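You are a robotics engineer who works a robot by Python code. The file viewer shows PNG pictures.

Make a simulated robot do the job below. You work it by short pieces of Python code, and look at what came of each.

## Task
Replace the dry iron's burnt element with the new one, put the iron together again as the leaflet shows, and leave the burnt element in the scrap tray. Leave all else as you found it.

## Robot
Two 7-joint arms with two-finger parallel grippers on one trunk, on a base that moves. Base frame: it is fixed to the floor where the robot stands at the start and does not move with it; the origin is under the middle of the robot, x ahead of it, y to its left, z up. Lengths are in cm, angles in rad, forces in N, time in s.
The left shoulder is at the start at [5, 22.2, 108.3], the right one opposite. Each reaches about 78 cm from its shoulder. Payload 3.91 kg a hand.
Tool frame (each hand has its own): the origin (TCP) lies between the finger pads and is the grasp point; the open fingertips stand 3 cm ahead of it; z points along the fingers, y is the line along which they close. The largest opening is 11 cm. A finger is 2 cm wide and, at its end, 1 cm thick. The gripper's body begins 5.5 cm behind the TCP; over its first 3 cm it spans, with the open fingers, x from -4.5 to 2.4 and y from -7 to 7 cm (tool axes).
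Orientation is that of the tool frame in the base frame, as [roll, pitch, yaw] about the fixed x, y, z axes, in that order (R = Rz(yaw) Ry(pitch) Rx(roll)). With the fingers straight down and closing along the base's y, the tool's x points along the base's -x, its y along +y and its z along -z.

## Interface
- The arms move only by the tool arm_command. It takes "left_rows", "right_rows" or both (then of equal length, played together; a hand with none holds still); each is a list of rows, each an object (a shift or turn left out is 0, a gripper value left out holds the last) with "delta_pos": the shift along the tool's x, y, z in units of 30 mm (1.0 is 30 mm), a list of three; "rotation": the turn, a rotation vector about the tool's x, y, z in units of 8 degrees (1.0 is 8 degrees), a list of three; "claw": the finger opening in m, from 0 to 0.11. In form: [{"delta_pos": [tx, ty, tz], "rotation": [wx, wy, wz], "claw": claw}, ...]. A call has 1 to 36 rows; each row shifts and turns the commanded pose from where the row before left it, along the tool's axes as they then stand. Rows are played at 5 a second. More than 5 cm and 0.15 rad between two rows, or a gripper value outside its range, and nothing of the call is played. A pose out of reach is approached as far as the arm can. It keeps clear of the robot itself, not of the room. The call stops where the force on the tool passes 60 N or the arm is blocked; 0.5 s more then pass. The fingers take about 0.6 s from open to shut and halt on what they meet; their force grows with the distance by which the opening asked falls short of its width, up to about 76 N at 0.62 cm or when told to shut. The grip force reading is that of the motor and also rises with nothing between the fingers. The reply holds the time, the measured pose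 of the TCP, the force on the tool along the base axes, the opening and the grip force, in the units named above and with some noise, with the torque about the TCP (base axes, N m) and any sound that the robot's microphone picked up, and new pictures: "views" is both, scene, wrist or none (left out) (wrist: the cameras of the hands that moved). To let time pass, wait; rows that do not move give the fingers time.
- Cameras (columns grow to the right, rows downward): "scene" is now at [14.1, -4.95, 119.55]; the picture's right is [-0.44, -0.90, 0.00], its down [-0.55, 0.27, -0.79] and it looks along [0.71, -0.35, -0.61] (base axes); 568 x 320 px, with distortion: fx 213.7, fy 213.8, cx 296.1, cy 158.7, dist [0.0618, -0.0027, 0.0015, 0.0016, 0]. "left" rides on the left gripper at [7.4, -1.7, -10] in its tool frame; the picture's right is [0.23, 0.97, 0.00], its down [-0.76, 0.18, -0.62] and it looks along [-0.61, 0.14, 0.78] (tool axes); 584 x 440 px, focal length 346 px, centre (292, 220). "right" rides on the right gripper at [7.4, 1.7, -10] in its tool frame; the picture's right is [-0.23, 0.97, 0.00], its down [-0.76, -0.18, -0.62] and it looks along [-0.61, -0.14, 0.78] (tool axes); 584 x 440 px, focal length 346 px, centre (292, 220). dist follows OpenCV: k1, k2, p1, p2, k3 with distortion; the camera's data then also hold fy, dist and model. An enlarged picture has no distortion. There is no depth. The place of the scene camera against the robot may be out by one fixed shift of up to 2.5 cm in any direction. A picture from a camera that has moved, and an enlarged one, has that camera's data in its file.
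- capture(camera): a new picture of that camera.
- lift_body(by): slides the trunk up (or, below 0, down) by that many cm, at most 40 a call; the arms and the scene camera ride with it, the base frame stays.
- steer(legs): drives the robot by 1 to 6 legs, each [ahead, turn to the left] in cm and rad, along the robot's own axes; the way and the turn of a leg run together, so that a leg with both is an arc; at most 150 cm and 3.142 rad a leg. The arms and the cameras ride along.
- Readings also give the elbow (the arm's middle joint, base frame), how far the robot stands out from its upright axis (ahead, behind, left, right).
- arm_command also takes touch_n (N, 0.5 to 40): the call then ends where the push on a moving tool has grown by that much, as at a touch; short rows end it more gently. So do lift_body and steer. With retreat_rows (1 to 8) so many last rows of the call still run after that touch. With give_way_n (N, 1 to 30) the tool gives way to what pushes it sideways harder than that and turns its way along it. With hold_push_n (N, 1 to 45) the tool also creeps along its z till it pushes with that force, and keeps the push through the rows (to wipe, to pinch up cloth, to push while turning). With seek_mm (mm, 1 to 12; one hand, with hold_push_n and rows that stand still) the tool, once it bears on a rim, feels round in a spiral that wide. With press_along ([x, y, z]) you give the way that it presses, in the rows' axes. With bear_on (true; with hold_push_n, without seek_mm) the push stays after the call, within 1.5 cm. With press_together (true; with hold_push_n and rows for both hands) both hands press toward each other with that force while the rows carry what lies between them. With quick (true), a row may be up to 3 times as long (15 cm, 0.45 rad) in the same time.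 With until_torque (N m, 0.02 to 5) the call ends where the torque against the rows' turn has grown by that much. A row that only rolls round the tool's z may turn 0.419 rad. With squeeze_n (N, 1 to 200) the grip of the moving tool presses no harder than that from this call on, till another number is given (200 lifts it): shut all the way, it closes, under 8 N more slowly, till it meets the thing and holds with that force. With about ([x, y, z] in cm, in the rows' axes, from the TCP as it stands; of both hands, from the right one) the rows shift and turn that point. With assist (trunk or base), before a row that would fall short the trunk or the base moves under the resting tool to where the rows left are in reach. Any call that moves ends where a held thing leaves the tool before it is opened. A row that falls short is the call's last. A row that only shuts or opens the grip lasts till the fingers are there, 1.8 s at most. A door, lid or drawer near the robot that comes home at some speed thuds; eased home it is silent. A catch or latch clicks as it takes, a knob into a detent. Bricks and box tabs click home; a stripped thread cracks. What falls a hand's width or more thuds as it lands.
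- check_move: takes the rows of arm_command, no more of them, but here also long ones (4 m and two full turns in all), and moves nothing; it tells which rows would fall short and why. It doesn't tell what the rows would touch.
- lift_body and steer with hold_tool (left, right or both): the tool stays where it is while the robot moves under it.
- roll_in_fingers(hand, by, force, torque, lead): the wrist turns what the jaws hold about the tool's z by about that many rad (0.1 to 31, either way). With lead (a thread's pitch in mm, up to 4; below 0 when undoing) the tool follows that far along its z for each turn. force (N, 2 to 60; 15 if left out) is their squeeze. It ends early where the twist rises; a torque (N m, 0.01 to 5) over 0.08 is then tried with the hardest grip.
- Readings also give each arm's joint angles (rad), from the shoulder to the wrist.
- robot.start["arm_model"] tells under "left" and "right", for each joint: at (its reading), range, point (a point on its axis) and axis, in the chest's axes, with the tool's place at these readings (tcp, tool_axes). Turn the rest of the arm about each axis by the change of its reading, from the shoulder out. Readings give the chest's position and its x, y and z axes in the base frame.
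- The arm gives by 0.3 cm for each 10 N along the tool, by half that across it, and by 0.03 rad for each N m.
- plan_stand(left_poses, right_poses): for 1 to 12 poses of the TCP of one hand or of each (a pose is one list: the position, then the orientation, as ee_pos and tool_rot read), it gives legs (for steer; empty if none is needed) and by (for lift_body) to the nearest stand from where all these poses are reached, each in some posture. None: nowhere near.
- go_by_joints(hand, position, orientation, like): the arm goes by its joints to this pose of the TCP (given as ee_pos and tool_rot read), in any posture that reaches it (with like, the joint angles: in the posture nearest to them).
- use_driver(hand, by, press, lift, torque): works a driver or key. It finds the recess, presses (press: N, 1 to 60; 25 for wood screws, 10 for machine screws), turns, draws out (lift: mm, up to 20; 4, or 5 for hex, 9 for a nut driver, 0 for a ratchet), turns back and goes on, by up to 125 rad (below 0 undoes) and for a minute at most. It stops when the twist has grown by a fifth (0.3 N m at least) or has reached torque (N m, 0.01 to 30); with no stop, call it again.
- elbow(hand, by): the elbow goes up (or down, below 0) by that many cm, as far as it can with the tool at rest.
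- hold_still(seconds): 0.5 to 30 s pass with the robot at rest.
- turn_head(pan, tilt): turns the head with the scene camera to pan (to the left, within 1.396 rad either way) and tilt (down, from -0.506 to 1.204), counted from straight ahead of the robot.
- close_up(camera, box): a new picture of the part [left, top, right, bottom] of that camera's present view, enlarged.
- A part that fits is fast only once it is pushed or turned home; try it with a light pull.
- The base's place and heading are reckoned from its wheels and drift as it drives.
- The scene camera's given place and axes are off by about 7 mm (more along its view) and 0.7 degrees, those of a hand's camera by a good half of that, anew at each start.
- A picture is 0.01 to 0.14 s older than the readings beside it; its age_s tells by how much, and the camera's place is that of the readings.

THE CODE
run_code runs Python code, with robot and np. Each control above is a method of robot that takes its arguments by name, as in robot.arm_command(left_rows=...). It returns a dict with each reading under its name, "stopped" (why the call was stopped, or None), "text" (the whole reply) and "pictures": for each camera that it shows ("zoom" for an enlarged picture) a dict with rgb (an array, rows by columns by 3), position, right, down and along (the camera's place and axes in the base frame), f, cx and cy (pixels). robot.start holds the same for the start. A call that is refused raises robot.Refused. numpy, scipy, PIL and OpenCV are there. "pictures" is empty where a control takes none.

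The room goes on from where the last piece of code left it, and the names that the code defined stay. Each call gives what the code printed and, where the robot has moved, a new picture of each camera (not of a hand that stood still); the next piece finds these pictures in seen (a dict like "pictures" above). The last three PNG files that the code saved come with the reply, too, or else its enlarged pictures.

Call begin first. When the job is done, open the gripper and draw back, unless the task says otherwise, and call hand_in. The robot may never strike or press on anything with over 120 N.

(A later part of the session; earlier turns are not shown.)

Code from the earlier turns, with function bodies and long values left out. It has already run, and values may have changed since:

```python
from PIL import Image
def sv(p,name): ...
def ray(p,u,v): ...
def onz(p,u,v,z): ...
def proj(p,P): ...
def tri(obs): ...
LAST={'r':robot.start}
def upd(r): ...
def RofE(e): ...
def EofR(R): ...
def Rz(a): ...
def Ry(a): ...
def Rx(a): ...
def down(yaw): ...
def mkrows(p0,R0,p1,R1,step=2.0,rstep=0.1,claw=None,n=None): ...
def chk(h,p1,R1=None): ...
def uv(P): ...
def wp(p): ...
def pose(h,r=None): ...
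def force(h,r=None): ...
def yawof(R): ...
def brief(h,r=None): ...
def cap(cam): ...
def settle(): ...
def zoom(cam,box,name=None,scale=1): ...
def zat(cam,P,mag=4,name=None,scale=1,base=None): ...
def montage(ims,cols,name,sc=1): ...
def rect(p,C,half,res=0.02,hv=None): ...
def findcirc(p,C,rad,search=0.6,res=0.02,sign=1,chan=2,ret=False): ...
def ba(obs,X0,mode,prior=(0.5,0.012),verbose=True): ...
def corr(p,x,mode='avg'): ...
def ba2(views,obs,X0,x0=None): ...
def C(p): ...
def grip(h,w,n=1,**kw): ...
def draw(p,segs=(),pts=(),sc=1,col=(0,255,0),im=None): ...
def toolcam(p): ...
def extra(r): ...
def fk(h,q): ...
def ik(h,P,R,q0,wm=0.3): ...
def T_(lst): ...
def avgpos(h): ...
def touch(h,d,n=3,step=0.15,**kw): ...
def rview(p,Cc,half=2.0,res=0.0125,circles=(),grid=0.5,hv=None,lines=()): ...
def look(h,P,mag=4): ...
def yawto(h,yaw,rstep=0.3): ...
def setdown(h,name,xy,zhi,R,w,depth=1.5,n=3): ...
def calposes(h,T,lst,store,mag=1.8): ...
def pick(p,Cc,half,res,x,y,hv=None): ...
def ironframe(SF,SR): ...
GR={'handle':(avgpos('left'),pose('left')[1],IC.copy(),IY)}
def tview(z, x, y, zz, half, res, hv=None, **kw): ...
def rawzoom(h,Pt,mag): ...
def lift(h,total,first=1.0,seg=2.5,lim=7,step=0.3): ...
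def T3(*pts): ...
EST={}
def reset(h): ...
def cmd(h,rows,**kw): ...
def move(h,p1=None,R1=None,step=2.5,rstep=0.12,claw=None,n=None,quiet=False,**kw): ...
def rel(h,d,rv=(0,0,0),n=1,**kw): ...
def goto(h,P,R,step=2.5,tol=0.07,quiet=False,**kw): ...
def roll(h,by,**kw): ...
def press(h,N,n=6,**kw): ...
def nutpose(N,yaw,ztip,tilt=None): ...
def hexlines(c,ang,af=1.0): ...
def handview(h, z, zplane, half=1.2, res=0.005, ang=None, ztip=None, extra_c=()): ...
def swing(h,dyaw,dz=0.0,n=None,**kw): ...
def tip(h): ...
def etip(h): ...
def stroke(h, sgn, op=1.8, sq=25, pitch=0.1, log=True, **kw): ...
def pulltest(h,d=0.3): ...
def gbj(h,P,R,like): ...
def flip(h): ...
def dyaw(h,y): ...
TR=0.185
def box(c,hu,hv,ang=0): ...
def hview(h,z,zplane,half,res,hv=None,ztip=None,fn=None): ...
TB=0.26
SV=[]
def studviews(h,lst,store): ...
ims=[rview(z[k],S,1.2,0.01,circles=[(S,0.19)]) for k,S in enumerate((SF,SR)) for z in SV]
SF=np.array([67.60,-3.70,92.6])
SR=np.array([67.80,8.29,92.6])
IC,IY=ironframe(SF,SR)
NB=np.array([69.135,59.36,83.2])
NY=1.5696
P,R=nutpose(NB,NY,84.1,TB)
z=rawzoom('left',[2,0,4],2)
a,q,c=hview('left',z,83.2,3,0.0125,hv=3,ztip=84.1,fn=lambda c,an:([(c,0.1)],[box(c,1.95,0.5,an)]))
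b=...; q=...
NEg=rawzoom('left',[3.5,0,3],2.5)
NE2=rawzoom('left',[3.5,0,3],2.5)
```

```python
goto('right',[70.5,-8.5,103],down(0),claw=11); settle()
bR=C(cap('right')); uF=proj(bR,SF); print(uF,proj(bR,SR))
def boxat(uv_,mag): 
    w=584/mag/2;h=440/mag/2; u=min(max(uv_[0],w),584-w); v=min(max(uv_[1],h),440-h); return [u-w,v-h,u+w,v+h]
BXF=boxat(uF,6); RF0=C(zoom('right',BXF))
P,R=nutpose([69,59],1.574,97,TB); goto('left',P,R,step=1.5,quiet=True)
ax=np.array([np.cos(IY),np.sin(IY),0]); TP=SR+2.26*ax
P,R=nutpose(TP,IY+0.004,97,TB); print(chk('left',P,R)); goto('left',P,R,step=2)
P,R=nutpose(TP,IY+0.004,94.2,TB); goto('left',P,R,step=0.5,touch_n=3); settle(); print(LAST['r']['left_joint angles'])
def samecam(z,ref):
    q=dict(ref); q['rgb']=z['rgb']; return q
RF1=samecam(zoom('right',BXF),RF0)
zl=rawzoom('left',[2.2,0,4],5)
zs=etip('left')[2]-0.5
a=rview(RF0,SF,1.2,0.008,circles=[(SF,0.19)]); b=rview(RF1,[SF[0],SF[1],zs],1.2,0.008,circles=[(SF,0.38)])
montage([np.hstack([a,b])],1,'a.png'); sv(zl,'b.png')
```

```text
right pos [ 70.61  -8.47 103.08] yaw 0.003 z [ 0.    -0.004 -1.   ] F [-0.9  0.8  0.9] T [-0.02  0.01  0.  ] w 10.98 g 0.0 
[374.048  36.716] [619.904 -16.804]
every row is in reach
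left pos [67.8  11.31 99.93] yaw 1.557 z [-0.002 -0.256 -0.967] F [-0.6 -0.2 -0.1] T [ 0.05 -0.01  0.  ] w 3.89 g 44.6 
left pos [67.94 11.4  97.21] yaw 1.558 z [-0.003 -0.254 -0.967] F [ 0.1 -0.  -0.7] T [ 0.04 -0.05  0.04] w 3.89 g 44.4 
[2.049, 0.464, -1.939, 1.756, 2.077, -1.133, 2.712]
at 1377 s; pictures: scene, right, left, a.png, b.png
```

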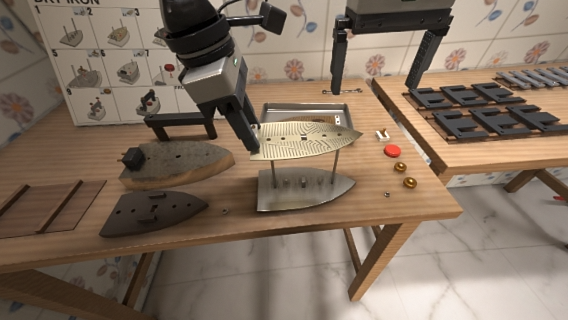

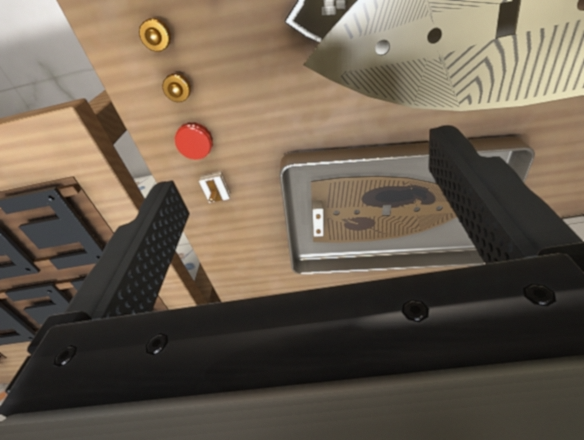

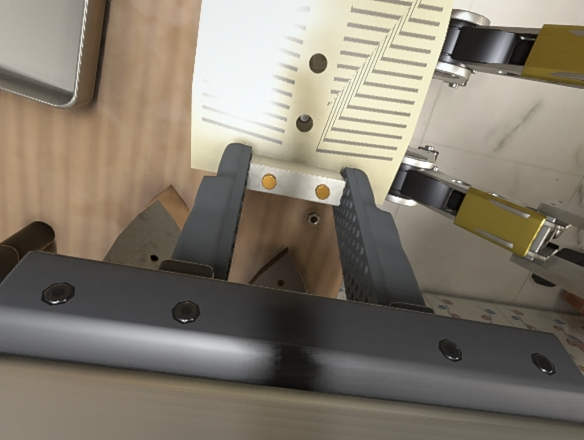

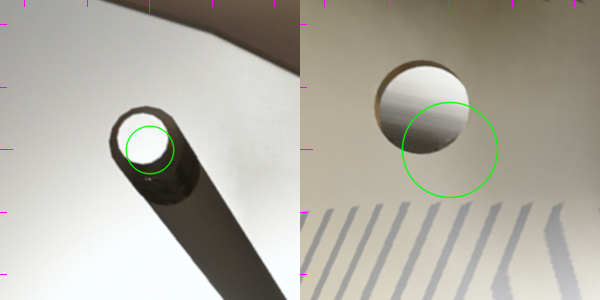

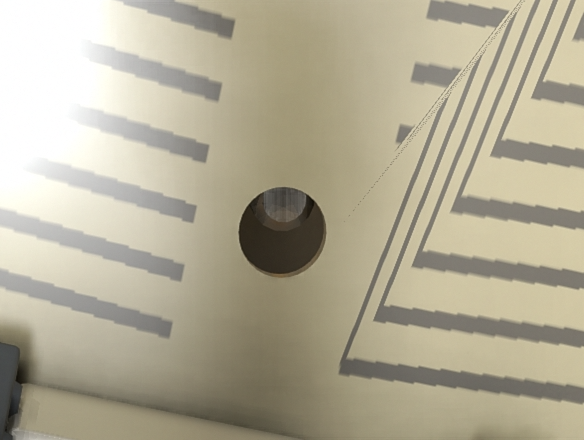

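```python
def handcam(h,z,ztip=None): return handview(h,z,90,0.5,0.1,ztip=ztip)[1]
q=handcam('left',zl,etip('left')[2])
eR=(onz(q,282,232,zs)-onz(q,285,204,92.6))[:2]; eF=np.array([0.25,0.17]); print(eR,eF)
def align2(h,eF,eR,cF,cR):
    # errors = part's holes minus studs; turn about the vertical and shift
    dy=-(eF[0]-eR[0])/(cR[1]-cF[1]); mid=(np.array(cF)+np.array(cR))/2; e=(eF+eR)/2
    p=EST[h]['p']; arm=p-mid; d=Rz(dy)@arm-arm; d[:2]-=e; d[2]=0
    print('shift',d,'turn',dy); return rel(h,d,[0,0,dy],n=3)
align2('left',eF,eR,SF,SR); rel('left',[0,0,-0.5],n=4,touch_n=3); settle(); brief('left')
RF1=samecam(zoom('right',BXF),RF0); zl=rawzoom('left',[2.2,0,4],5); zs=etip('left')[2]-0.5; print(zs)
b=rview(RF1,[SF[0]+0.09,SF[1]+0.055,zs],1.2,0.008,circles=[(SF+[0.09,0.055,0],0.38)])
montage([zl['rgb'],b],2,'a.png')
```

```text
[0.104 0.115] [0.25 0.17]
shift [-0.067 -0.145  0.   ] turn -0.012193665894549137
left pos [67.76 11.27 96.71] yaw 1.546 z [-0.005 -0.254 -0.967] F [-0.1  0.1 -0.5] T [ 0.04 -0.01 -0.02] w 3.89 g 44.6 
93.23502969814456
at 1379 s; pictures: scene, left, a.png
```

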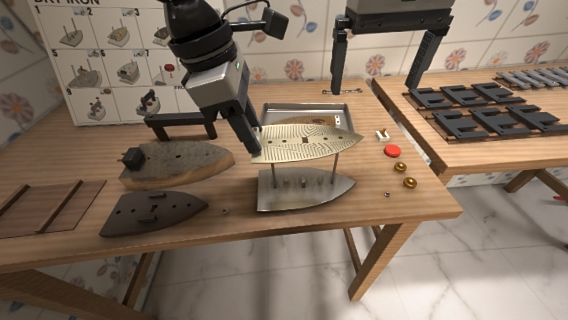

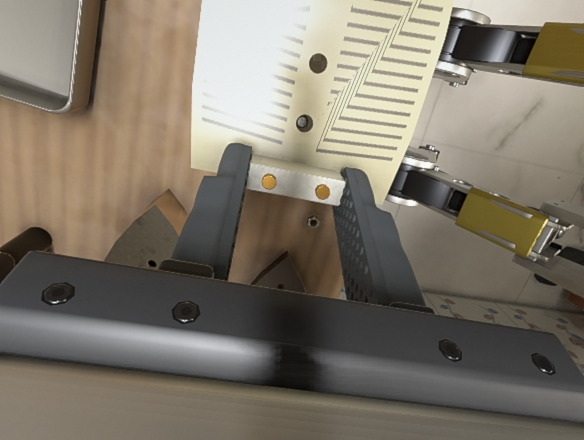

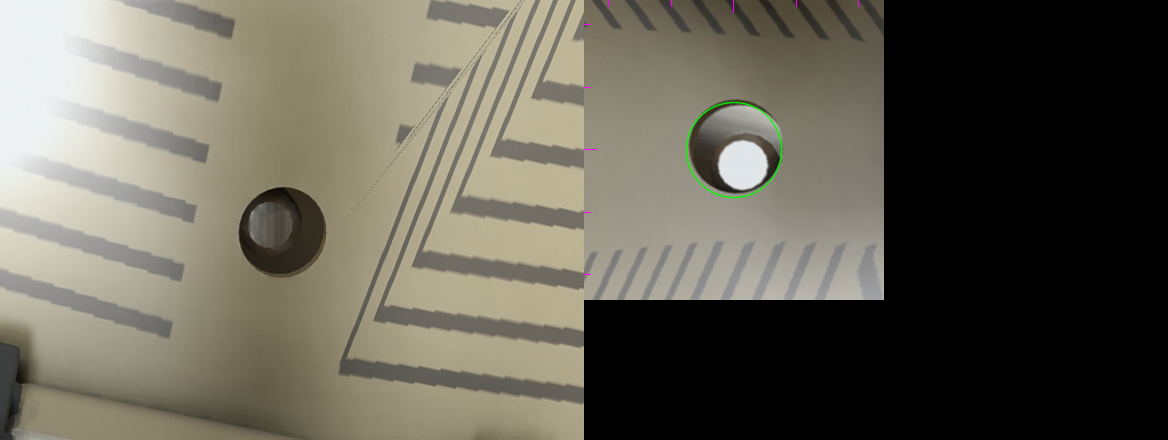

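```python
def lower(h,ztip,seg=2.5,lim=5,step=0.25,first=1.2):
    k=0
    while etip(h)[2]>ztip+0.03:
        d=min(first if k==0 else seg,etip(h)[2]-ztip); k+=1
        r=rel(h,[0,0,-d],n=max(2,int(np.ceil(d/step))),touch_n=lim); brief(h)
        if r['stopped']: return False
    return True
ok=lower('left',84.2); print(ok,etip('left'))
s=zoom('scene',[230,130,380,220],'a.png',1.5)
```

```text
left pos [67.77 11.17 95.49] yaw 1.546 z [-0.003 -0.254 -0.967] F [ 0.5 -0.4 -1.1] T [ 0.04 -0.01 -0.02] w 3.89 g 44.8 
left pos [68.06 11.19 92.94] yaw 1.548 z [-0.005 -0.252 -0.968] F [0.5 1.1 0.9] T [ 0.02  0.02 -0.02] w 3.89 g 44.7 
left pos [67.83 11.03 92.16] yaw 1.549 z [-0.005 -0.247 -0.969] F [-1.1  2.5 -0.7] T [ 0.17 -0.03  0.03] w 3.89 g 44.9 STOP:stopped in row 5 (left hand): the force on the tool changed by as much as was asked; the commanded pose now lies on the row's line, as far along as the tool got
False [67.758 10.368 89.148]
at 1384 s; pictures: scene, left, a.png
```

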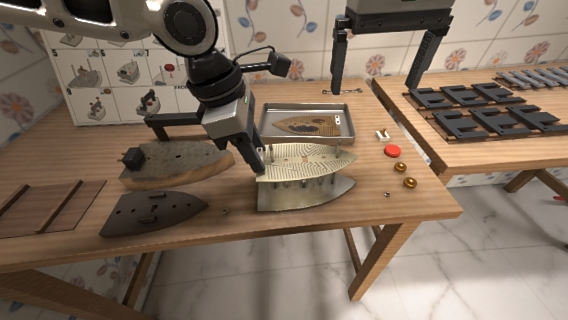

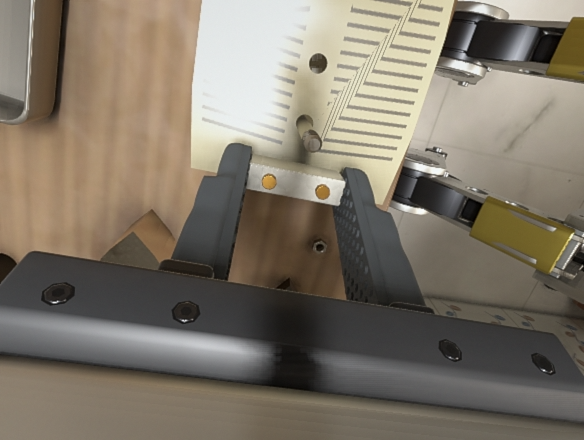

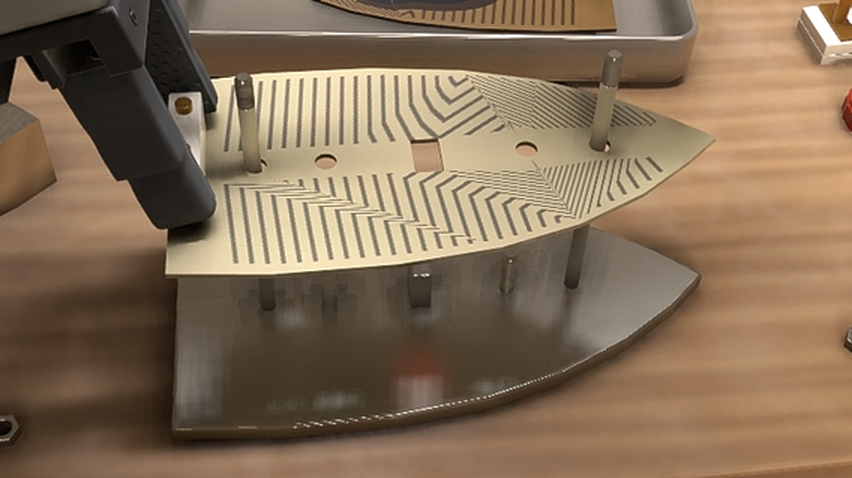

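```python
def lower(h,ztip,seg=2.0,lim=6,step=0.25,first=1.2,tries=4,gain=0.03):
    k=0
    while etip(h)[2]>ztip+0.03:
        d=min(first if k==0 else seg,etip(h)[2]-ztip); k+=1
        r=rel(h,[0,0,-d],n=max(2,int(np.ceil(d/step))),touch_n=lim); settle(); brief(h,r)
        F=force(h)
        if np.linalg.norm(F[:2])>1.0: rel(h,np.clip([F[0]*gain,F[1]*gain,0],-0.1,0.1))
        if r['stopped']:
            tries-=1
            if tries<=0: return False
    return True
rel('left',[0,0.1,0])
ok=lower('left',84.2,tries=2); print(ok,etip('left'))
if ok: ok=lower('left',82.0,seg=0.8,first=0.8,step=0.12,tries=1,lim=5); print(ok,etip('left'))
s=zoom('scene',[230,140,380,225],'a.png',1.5)
```

```text
left pos [67.71 10.98 90.94] yaw 1.546 z [-0.005 -0.254 -0.967] F [ 0.7 -1.1 -0.3] T [0.03 0.01 0.  ] w 3.89 g 45.1 
left pos [67.71 11.25 89.08] yaw 1.546 z [-0.006 -0.254 -0.967] F [ 1.   0.6 -0.2] T [ 0.05 -0.02  0.04] w 3.89 g 44.6 
left pos [67.79 11.07 87.21] yaw 1.546 z [-0.005 -0.254 -0.967] F [ 0.7  0.9 -0.8] T [ 0.04  0.01 -0.02] w 3.89 g 44.3 
True [67.751 10.353 84.224]
left pos [67.77 11.23 86.31] yaw 1.546 z [-0.005 -0.254 -0.967] F [-0.2 -0.4 -1.5] T [ 0.04 -0.01  0.03] w 3.89 g 45.5 
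left pos [67.75 11.37 85.41] yaw 1.546 z [-0.005 -0.254 -0.967] F [-0.7 -0.7 -0.2] T [0.03 0.04 0.02] w 3.89 g 45.0 
left pos [67.7  11.23 84.8 ] yaw 1.546 z [-0.005 -0.254 -0.967] F [-0.8  0.5 -0.4] T [0.01 0.03 0.  ] w 3.89 g 44.5 
True [67.739 10.424 81.984]
at 1398 s; pictures: scene, left, a.png
```

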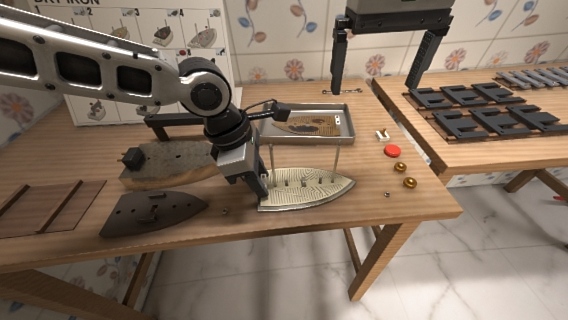

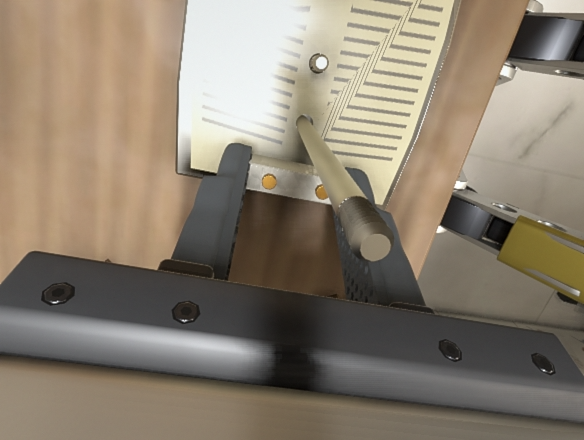

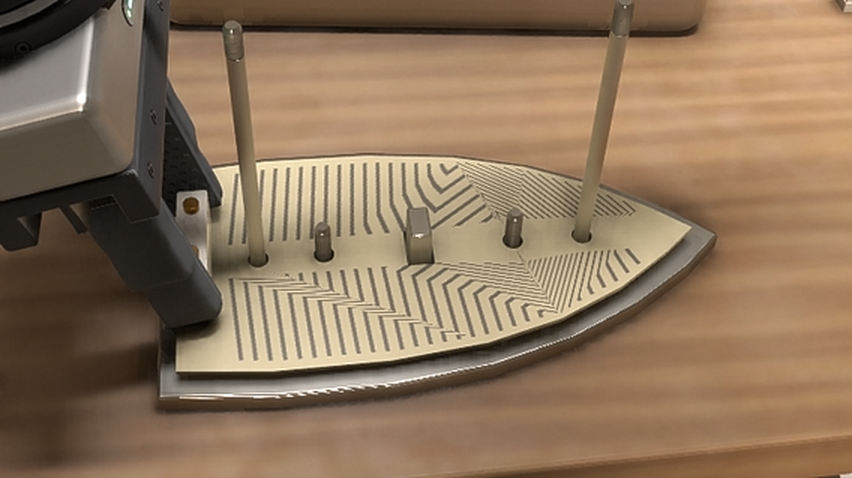

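```python
r=touch('left',[0,0,-0.9],4,0.07); print(etip('left'),extra(r)[1:])
grip('left',5.5); settle(); print(extra(LAST['r']))
rel('left',[0,0.5,2.5],n=6,touch_n=4); rel('left',[0,3,14],n=6)
s=zoom('scene',[250,135,365,220],'a.png',2)
```

```text
left pos [67.76 11.18 84.46] yaw 1.545 z [-0.004 -0.26  -0.966] F [-0.2 -0.4 -0.1] T [-0.03 -0.04 -0.01] w 3.89 g 44.3 STOP:stopped in row 10 (left hand): the force on the tool changed by as much as was asked; the commanded pose now lies on the row's line, as far along as the tool got
[67.702 10.382 81.452] ["stopped in row 10 (left hand): the force on the tool changed by as much as was asked; the commanded pose now lies on the row's line, as far along as the tool got"]
[]
at 1405 s; pictures: scene, left, a.png
```

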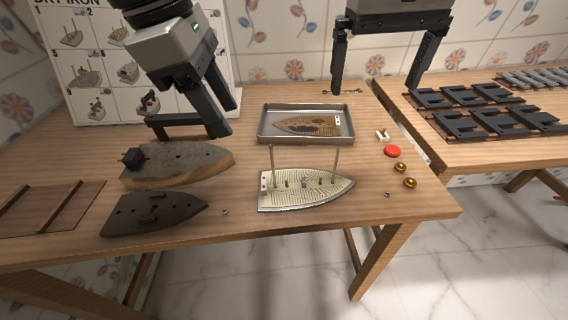

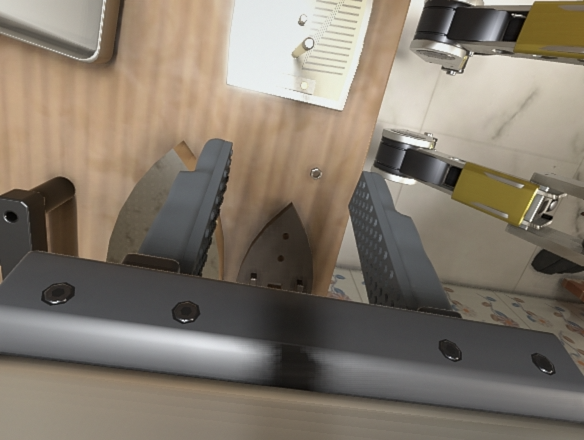

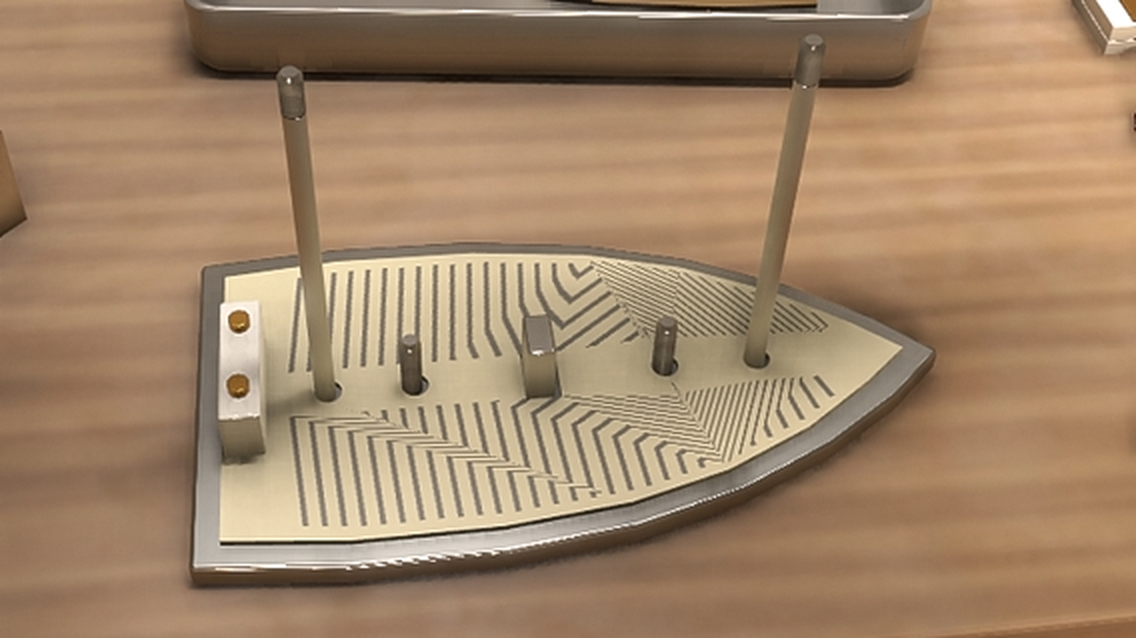

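```python
goto('left',[65.37,30.9,100],down(1.57),claw=7.2,quiet=True); yawto('left',0.0); yawto('left',4.71); print(LAST['r']['left_joint angles'])
goto('left',[65.37,30.9,86.2],down(4.71),step=1.5,touch_n=5); settle()
z=rawzoom('left',[1,0,4],1.8)
a,q,c=hview('left',z,82.3,3.6,0.0125,hv=7,ztip=etip('left')[2],fn=lambda c,an:([(c,0.1)],[box(c,2.8,1.3,an),box(c,2.2,1.3,an)]))
Image.fromarray(a).save('a.png')
```

```text
[2.014, 0.965, -1.759, 1.95, 1.871, -1.648, -0.579]
left pos [65.39 30.86 86.11] yaw -1.566 z [-0.002 -0.001 -1.   ] F [ 0.2  1.1 -0.5] T [ 0.02 -0.   -0.01] w 7.19 g 0.0
at 1418 s; pictures: scene, left, a.png
```

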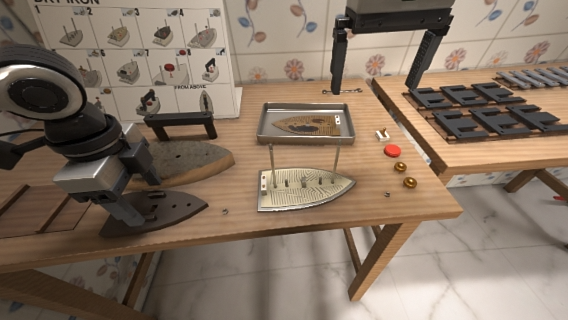

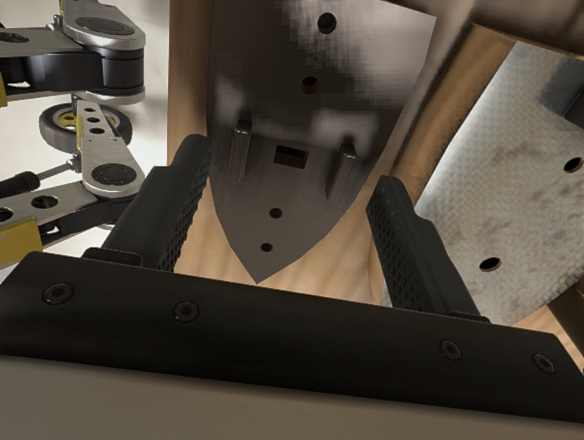

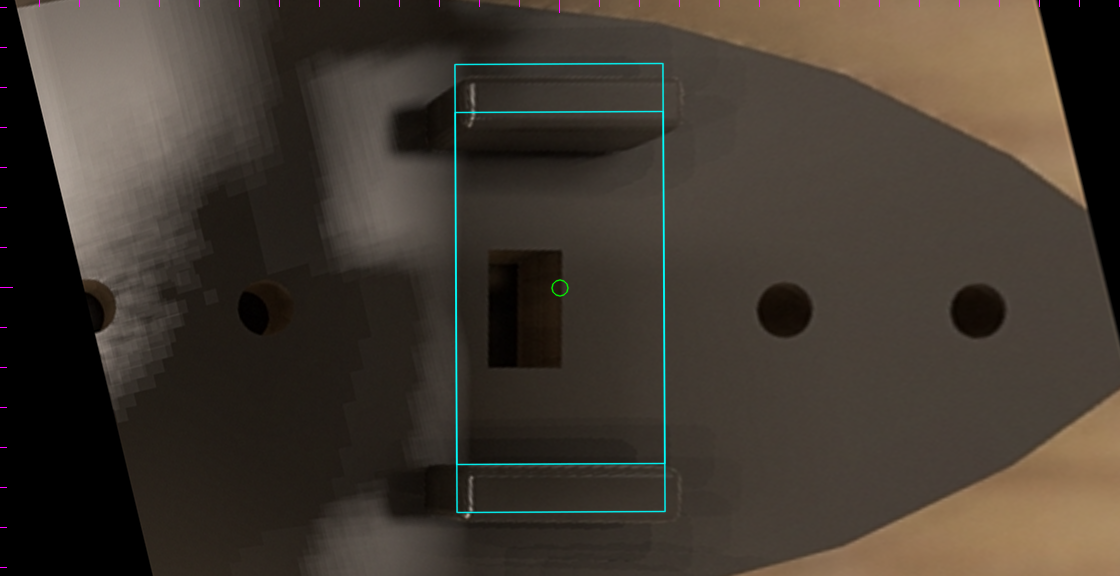

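```python
rel('left',[-0.14,-0.1,0],[0,0,-0.008],n=2)
r=touch('left',[0,0,-2.4],3,0.12); print(tip('left'))
rel('left',[0,0,0.15],n=1)
grip('left',0,squeeze_n=200); settle(); brief('left'); zg=etip('left')[2]
PL0=rawzoom('left',[2,0,3],1.5)
rel('left',[0,0,1.5],n=6); settle(); brief('left'); rel('left',[0,0,14.5],n=10)
goto('right',[69,-13,103],down(0)); settle(); bR=C(cap('right')); uF=proj(bR,SF); print(uF)
BXF=boxat(uF,6); RF0=C(zoom('right',BXF))
z=rawzoom('left',[2,0,3],1.5); dz=zg-81.1; print('tips above plate top',dz)
q=handcam('left',z,90+dz); c=z['tp']+3*z['tR'][:,2]; c[2]=90
ang=yawof(z['tR'])-1.5*np.pi; HP=[]
for d in (5.8,3.4,-3.6,-6.2):
    P,s=findcirc(q,c+Rz(ang)@np.array([0,d,0]),0.37,search=0.4,chan=None); HP.append(Rz(-ang)@(P-c)); print(HP[-1])
a=rview(q,c,2,0.015,hv=8,circles=[(c+Rz(ang)@h_,0.37) for h_ in HP]); b=rview(RF0,SF,2*0.8*1,0.012,circles=[(SF,0.19)])
Image.fromarray(np.hstack([a[:266],b[:266]])).save('a.png')
```

```text
left pos [65.29 30.93 84.11] yaw -1.576 z [-0.002  0.001 -1.   ] F [0.5 0.3 0.8] T [-0.02  0.   -0.01] w 7.19 g 0.0 STOP:stopped in row 20 (left hand): the force on the tool changed by as much as was asked; the commanded pose now lies on the row's line, as far along as the tool got
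[65.288 30.937 81.11 ]
left pos [65.38 30.87 84.36] yaw -1.575 z [ 0.001  0.001 -1.   ] F [-0.2  0.5  0.5] T [0.08 0.23 0.  ] w 5.53 g 75.9 
left pos [65.3  31.01 85.85] yaw -1.576 z [-0.002  0.001 -1.   ] F [-0.  -0.1 -9. ] T [-0.04 -0.01 -0.01] w 5.53 g 76.1 
right pos [ 69.26 -13.01 103.09] yaw 0.003 z [ 0.002 -0.004 -1.   ] F [-1.2  0.1 -0.4] T [-0.02 -0.01 -0.01] w 10.98 g 0.0 
[460.353  45.95 ]
tips above plate top 0.18798865270723297
[-0.018  5.888  0.   ]
[0.231 3.253 0.   ]
[-0.03  -3.491  0.   ]
[-0.034 -6.091  0.   ]
at 1431 s; pictures: scene, right, left, a.png
```

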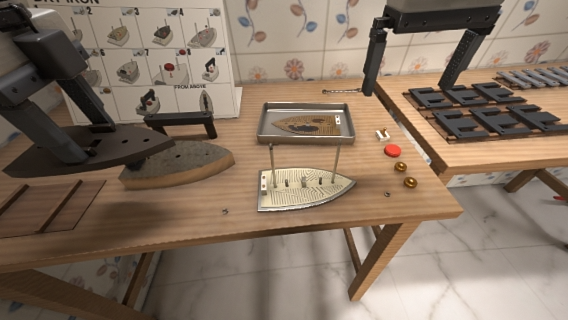

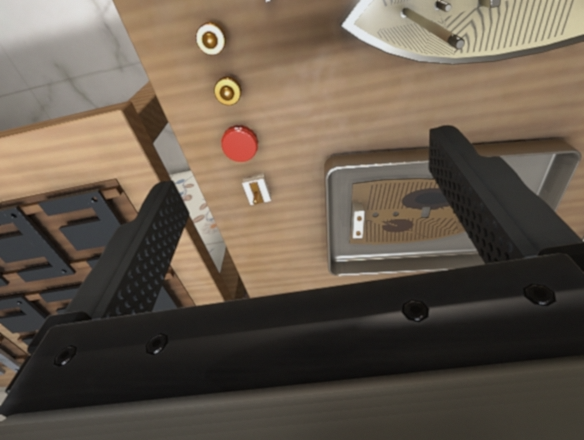

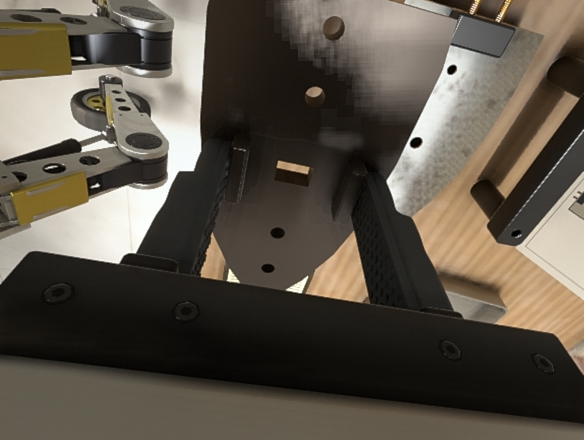

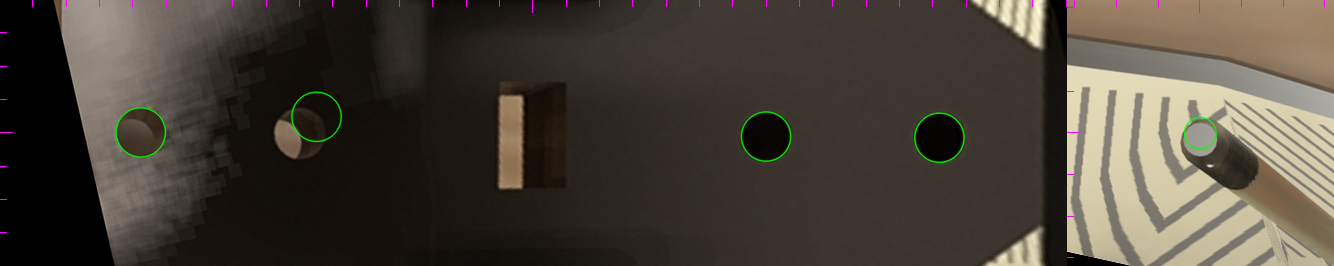

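```python
IY=1.55; ax=np.array([np.cos(IY),np.sin(IY),0]); TP=SR-5.89*ax+[0.02,0,0]
goto('left',[TP[0],TP[1],100.5],down(IY+np.pi),step=1.5)
goto('left',[TP[0],TP[1],97.7],down(IY+np.pi),step=0.5,touch_n=4); settle()
SFr=SF+[-0.06,-0.02,0]
def platecheck():
    RF1=samecam(zoom('right',BXF),RF0); zl=rawzoom('left',[5.9,0,4],5); zs=etip('left')[2]-0.19; print(zs)
    b=rview(RF1,[SFr[0],SFr[1],zs],1.2,0.006,circles=[(SFr,0.37)])
    q=handcam('left',zl,etip('left')[2]); c=zl['tp']+3*zl['tR'][:,2]+Rz(yawof(zl['tR'])-1.5*np.pi)@HP[0]; c[2]=92.6
    a=rview(q,c,1.2,0.006,circles=[(c,0.19)])
    Image.fromarray(np.hstack([a,b])).save('a.png')
platecheck()
```

```text
left pos [ 67.34   2.52 100.52] yaw -1.593 z [-0.006  0.    -1.   ] F [-0.5  0.1 -8.6] T [-0.02 -0.01 -0.04] w 5.53 g 75.8 
left pos [67.54  2.49 97.82] yaw -1.593 z [-0.006  0.    -1.   ] F [ 1.   0.  -9.1] T [-0.03 -0.   -0.02] w 5.53 g 76.4 
94.50999999999999
at 1438 s; pictures: scene, left, a.png
```

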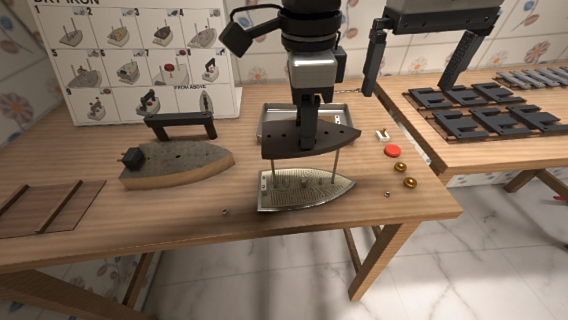

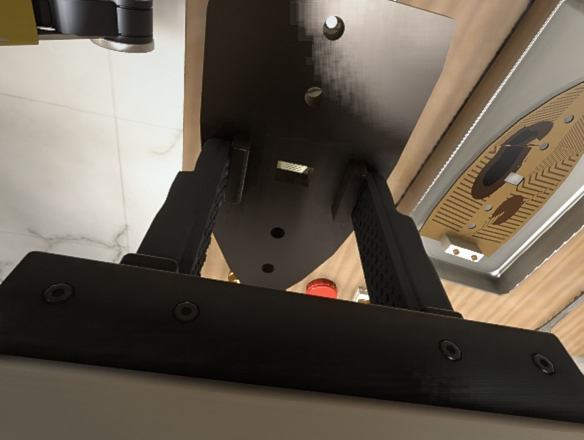

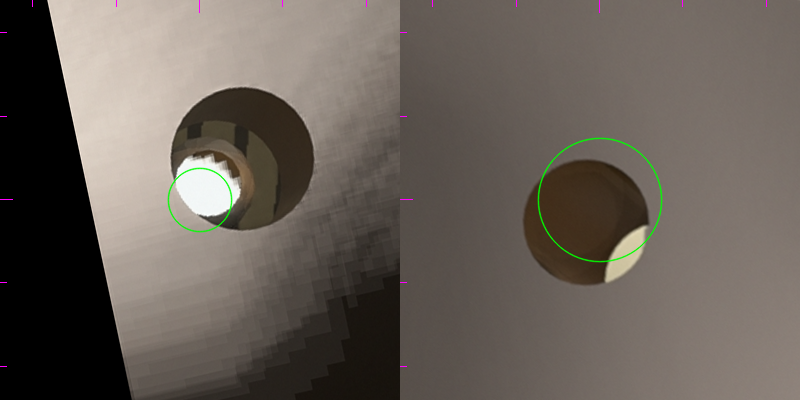

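```python
align2('left',np.array([-0.13,0.08]),np.array([-0.09,0.05]),SF,SR)
rel('left',[0,0,-0.5],n=4,touch_n=4); settle(); brief('left'); platecheck()
```

```text
shift [ 0.11  -0.065  0.   ] turn 0.0033361134278565483
left pos [67.83  2.38 97.21] yaw -1.593 z [-0.006  0.    -1.   ] F [ 0.3 -0.3 -8.4] T [ 0.    0.02 -0.02] w 5.53 g 75.7 
94.00999999999999
at 1441 s; pictures: scene, left, a.png
```

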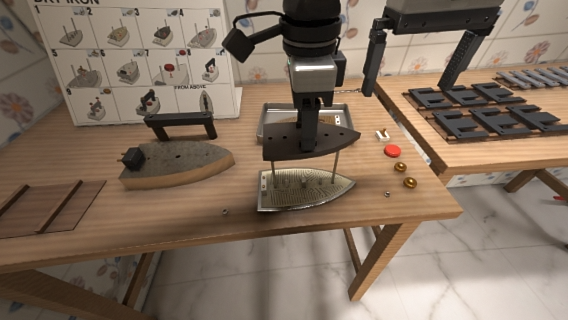

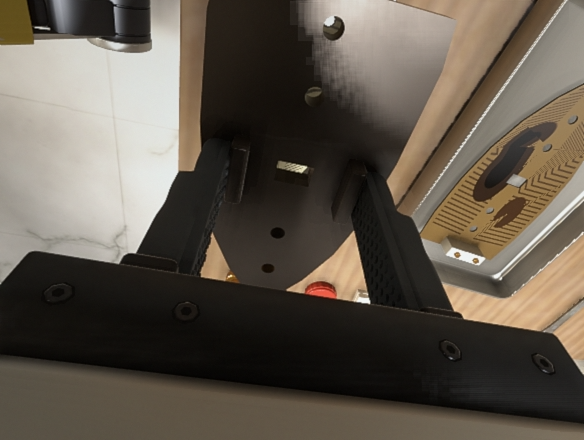

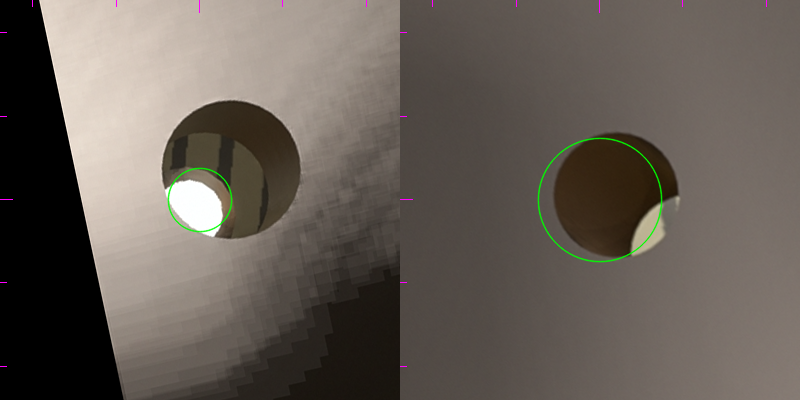

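```python
rel('left',[-0.04,0.06,0])
ok=lower('left',92.4,seg=0.9,first=0.9,step=0.12,lim=5,tries=1); print(ok,etip('left'))
if ok: ok=lower('left',85.0,tries=3,lim=7); print(ok,etip('left'))
s=zoom('scene',[230,130,380,225],'a.png',1.5)
```

```text
left pos [67.85  2.47 96.37] yaw -1.593 z [-0.006 -0.002 -1.   ] F [ 1.  -0.9 -9.1] T [-0.04  0.    0.01] w 5.53 g 75.6 
left pos [67.67  2.55 95.55] yaw -1.593 z [-0.006 -0.002 -1.   ] F [ 0.2  1.  -8.4] T [-0.03 -0.    0.01] w 5.53 g 76.7 
True [67.77   2.365 92.4  ]
left pos [67.62  2.4  94.26] yaw -1.593 z [-0.006  0.    -1.   ] F [ 0.3 -0.2 -8.6] T [-0.06  0.01 -0.03] w 5.53 g 75.8 
left pos [67.74  2.64 92.16] yaw -1.593 z [-0.006  0.    -1.   ] F [ 0.9 -0.3 -8.5] T [-0.03  0.02  0.01] w 5.53 g 75.7 
left pos [67.72  2.39 90.3 ] yaw -1.593 z [-0.006  0.    -1.   ] F [ 0.1  0.8 -7.8] T [ 0.   -0.01  0.  ] w 5.53 g 76.2 
left pos [67.65  2.56 88.14] yaw -1.593 z [-0.006  0.    -1.   ] F [ 0.5 -0.3 -8.7] T [0.   0.   0.04] w 5.53 g 75.6 
left pos [67.73  2.56 88.01] yaw -1.593 z [-0.006 -0.002 -1.   ] F [-1.  -0.8 -8.2] T [-0.12  0.02  0.01] w 5.53 g 75.9 
True [67.77   2.334 85.   ]
at 1458 s; pictures: scene, left, a.png
```

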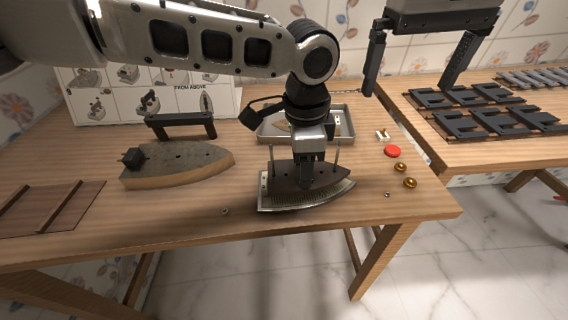

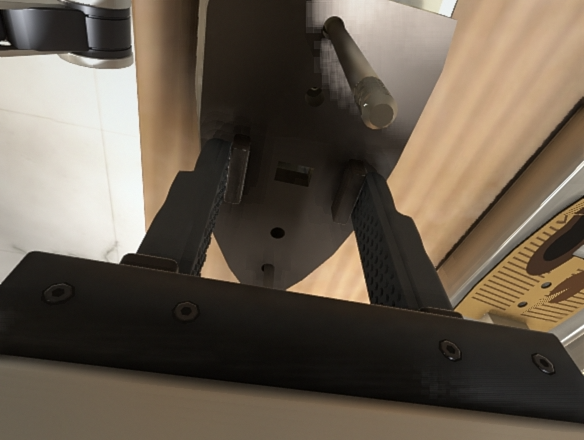

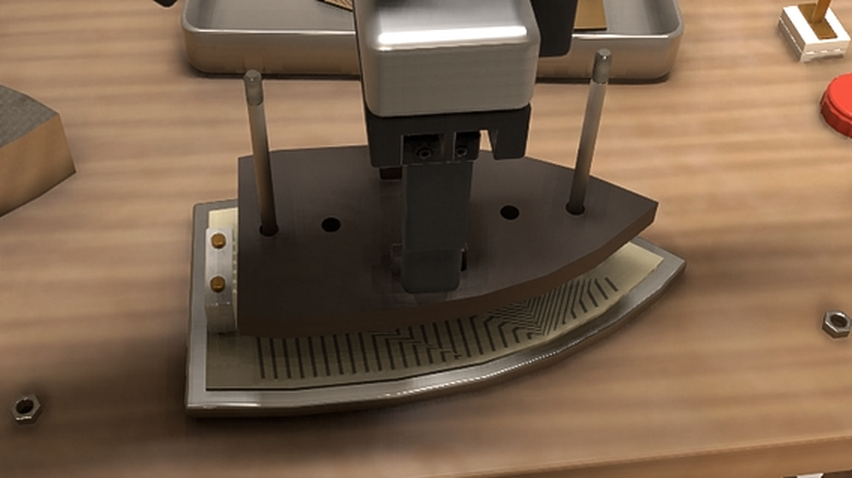

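```python
ok=lower('left',82.7,seg=0.6,first=0.6,step=0.1,lim=6,tries=1); print(ok,etip('left'))
if ok:
    for i in range(8):
        rel('left',[0,0,-0.1]); settle(); print(force('left').round(1),tip('left')[2].round(2),end=' ')
        if force('left')[2]>-1.5: break
z=rawzoom('left',[1,0,3],2); s=zoom('scene',[230,130,380,225]); montage([z['rgb'],s['rgb']],2,'a.png')
```

```text
left pos [67.58  2.42 87.38] yaw -1.593 z [-0.006  0.    -1.   ] F [ 0.3  0.1 -8.9] T [-0.04  0.01 -0.03] w 5.53 g 75.6 
left pos [67.62  2.39 86.84] yaw -1.593 z [-0.006  0.    -1.   ] F [-0.5  0.2 -9.2] T [-0.01  0.    0.02] w 5.53 g 76.0 
left pos [67.51  2.54 86.14] yaw -1.594 z [-0.006 -0.002 -1.   ] F [-0.3 -0.9 -8.6] T [-0.09 -0.01  0.  ] w 5.53 g 76.0 
left pos [67.53  2.5  85.69] yaw -1.594 z [-0.007  0.001 -1.   ] F [ 0.1  0.6 -9.9] T [ 0.   -0.01  0.01] w 5.53 g 76.1 
True [67.774  2.278 82.7  ]
[-0.1  0.  -8.5] 82.51 [ 0.3 -0.1 -8.1] 82.52 [ 1.2  1.3 -7.2] 82.33 [-0.2  0.8 -6.1] 82.33 [-1.6  0.7 -3.3] 82.33 [-0.7 -2.  -0.6] 82.32
at 1472 s; pictures: scene, left, a.png
```

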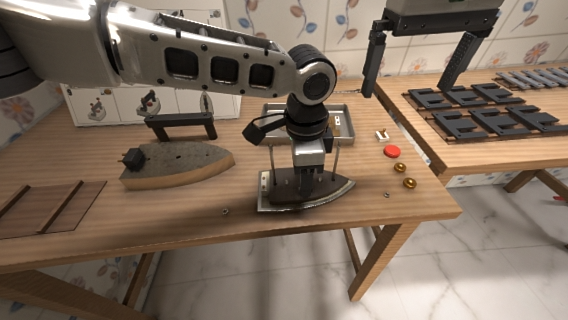

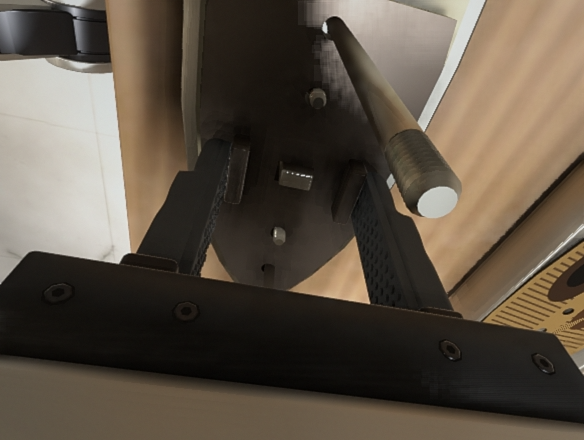

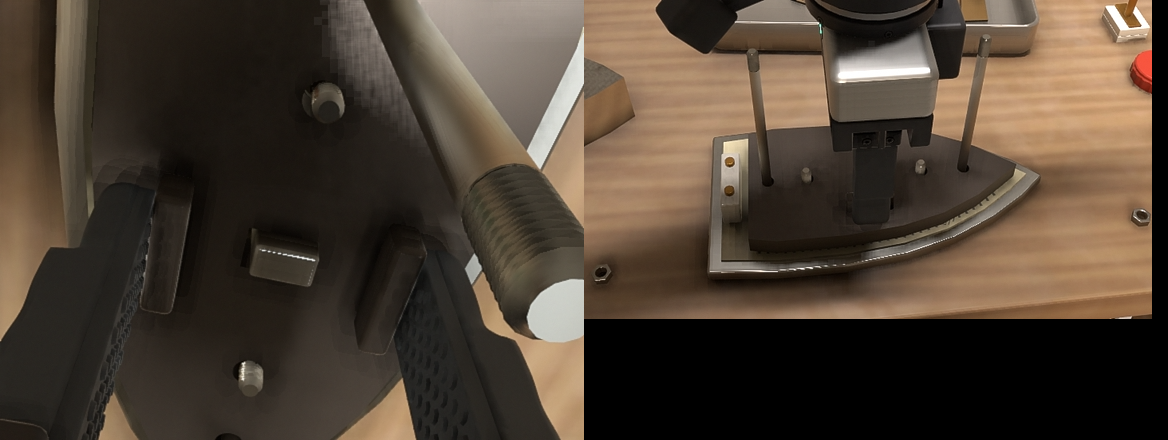

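```python
grip('left',7.2); rel('left',[0,0,2.5],n=5,touch_n=5); rel('left',[0,0,12],n=6)
goto('right',[64,-26,102],down(0),quiet=True)
NP=[63.52,17.95]
P,R=nutpose(NP,4.71,97,TR); goto('left',P,R,quiet=True,claw=1.9)
P,R=nutpose(NP,4.71,84,TR); goto('left',P,R,quiet=True,step=1.5)
P,R=nutpose(NP,4.71,81.2,TR); goto('left',P,R,step=0.6); settle()
z=rawzoom('left',[0,0,3.7],6); a=handview('left',z,80.5,ang=np.radians(30),ztip=etip('left')[2])[0]; Image.fromarray(a).save('a.png')
```

```text
left pos [63.43 17.59 84.15] yaw -1.575 z [ 0.001  0.183 -0.983] F [0.5 0.4 0.2] T [0.   0.01 0.02] w 1.85 g 0.1
at 1485 s; pictures: scene, right, left, a.png
```

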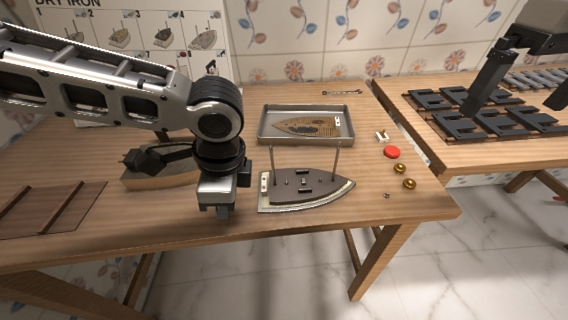

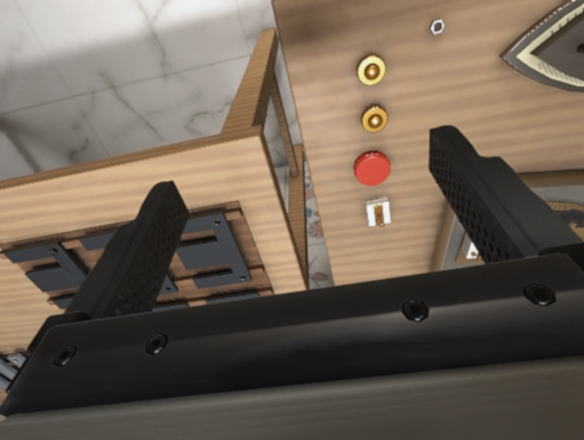

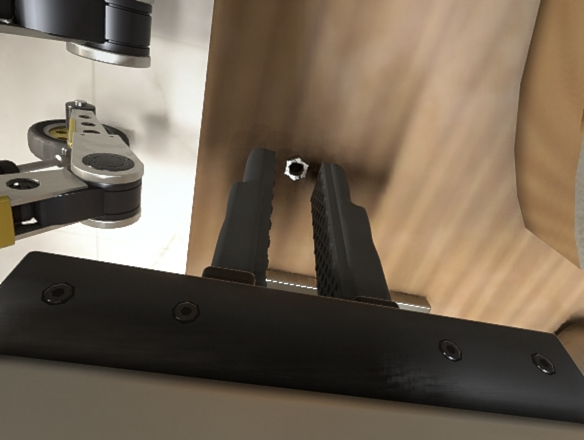

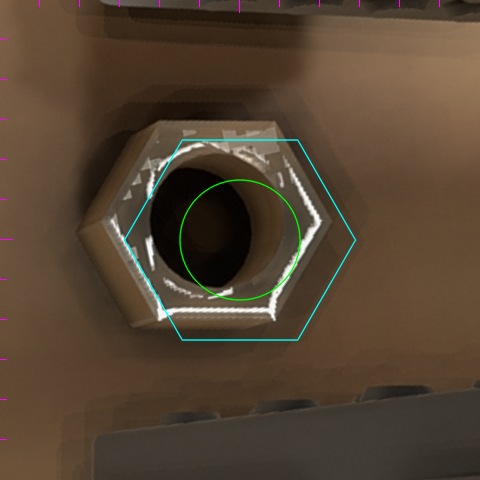

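```python
rel('left',[0.10,0.11,0],n=2)
r=touch('left',[0,0,-1.4],3,0.07); print(tip('left'))
rel('left',[0,0,0.06]); grip('left',0,squeeze_n=25); settle(); brief('left')
rel('left',[0,0,2],n=4); settle(); zn=rawzoom('left',[0,0,2.7],6); 
a=handview('left',zn,80.5,ang=np.radians(30),ztip=80.25)[0]
P,R=nutpose(NP,4.71,97,TR); goto('left',P,R,quiet=True)
HR=SR-2.4*ax; YR=IY+np.pi
P,R=nutpose(HR+[0,-0.8,0],YR,97,TR); goto('left',P,R,quiet=True)
P,R=nutpose(HR,YR,87,TR); goto('left',P,R,step=1,touch_n=4,quiet=True)
P,R=nutpose(HR,YR,85,TR); goto('left',P,R,step=0.5,touch_n=4); settle()
z=rawzoom('left',[0,0,4.5],6); b=handview('left',z,83.05,ztip=etip('left')[2],extra_c=[0.19])[0]
Image.fromarray(np.hstack([a,b])).save('a.png')
```

```text
left pos [63.6  17.52 83.09] yaw -1.575 z [ 0.001  0.181 -0.983] F [-0.3  0.3 -0.1] T [0.02 0.02 0.  ] w 1.85 g 0.2 STOP:stopped in row 16 (left hand): the force on the tool changed by as much as was asked; the commanded pose now lies on the row's line, as far along as the tool got
[63.608 18.059 80.14 ]
left pos [63.62 17.74 83.22] yaw -1.575 z [ 0.001  0.181 -0.983] F [-0.2  0.1  0.1] T [0.01 0.04 0.03] w 0.91 g 26.0 
left pos [67.9   5.11 87.94] yaw -1.589 z [ 0.003  0.188 -0.982] F [0.3 0.  0.5] T [ 0.01  0.   -0.02] w 0.91 g 26.2
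at 1504 s; pictures: scene, left, a.png
```

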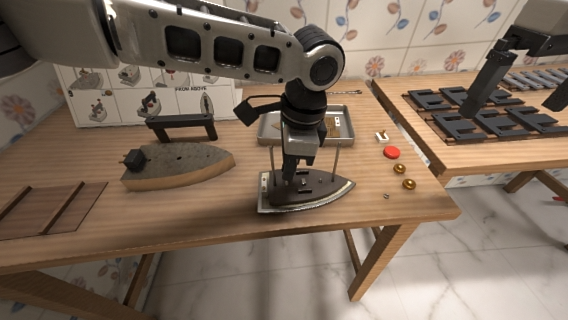

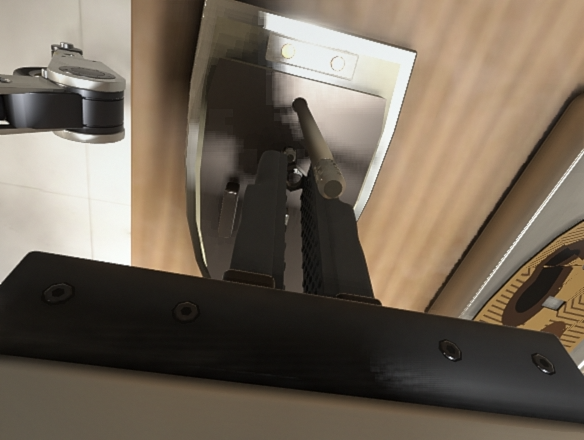

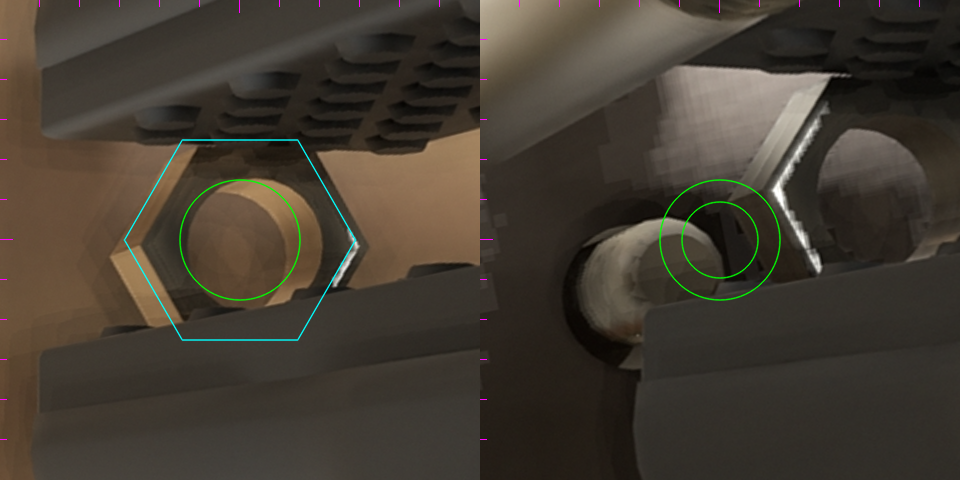

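```python
rel('left',[-0.12,0.27,0],n=2); rel('left',[0,0,-1.3],n=6); settle()
z=rawzoom('left',[0,0,3],6); a=handview('left',z,83.05,ztip=etip('left')[2],extra_c=[0.19])[0]; print(etip('left'))
r=touch('left',[0,0,-1.2],3,0.06); print(tip('left'),etip('left'),extra(r)[1:]); settle()
z=rawzoom('left',[0,0,3],6); b=handview('left',z,83.05,ztip=etip('left')[2],extra_c=[0.19])[0]
Image.fromarray(np.hstack([a,b])).save('a.png')
```

```text
[67.679  6.094 83.672]
left pos [67.75  5.66 86.16] yaw -1.589 z [ 0.003  0.188 -0.982] F [0.6 1.2 0.5] T [-0.04 -0.02 -0.02] w 0.92 g 25.6 STOP:stopped in row 9 (left hand): the force on the tool changed by as much as was asked; the commanded pose now lies on the row's line, as far along as the tool got
[67.757  6.223 83.213] [67.669  6.137 83.207] ["stopped in row 9 (left hand): the force on the tool changed by as much as was asked; the commanded pose now lies on the row's line, as far along as the tool got"]
at 1509 s; pictures: scene, left, a.png
```

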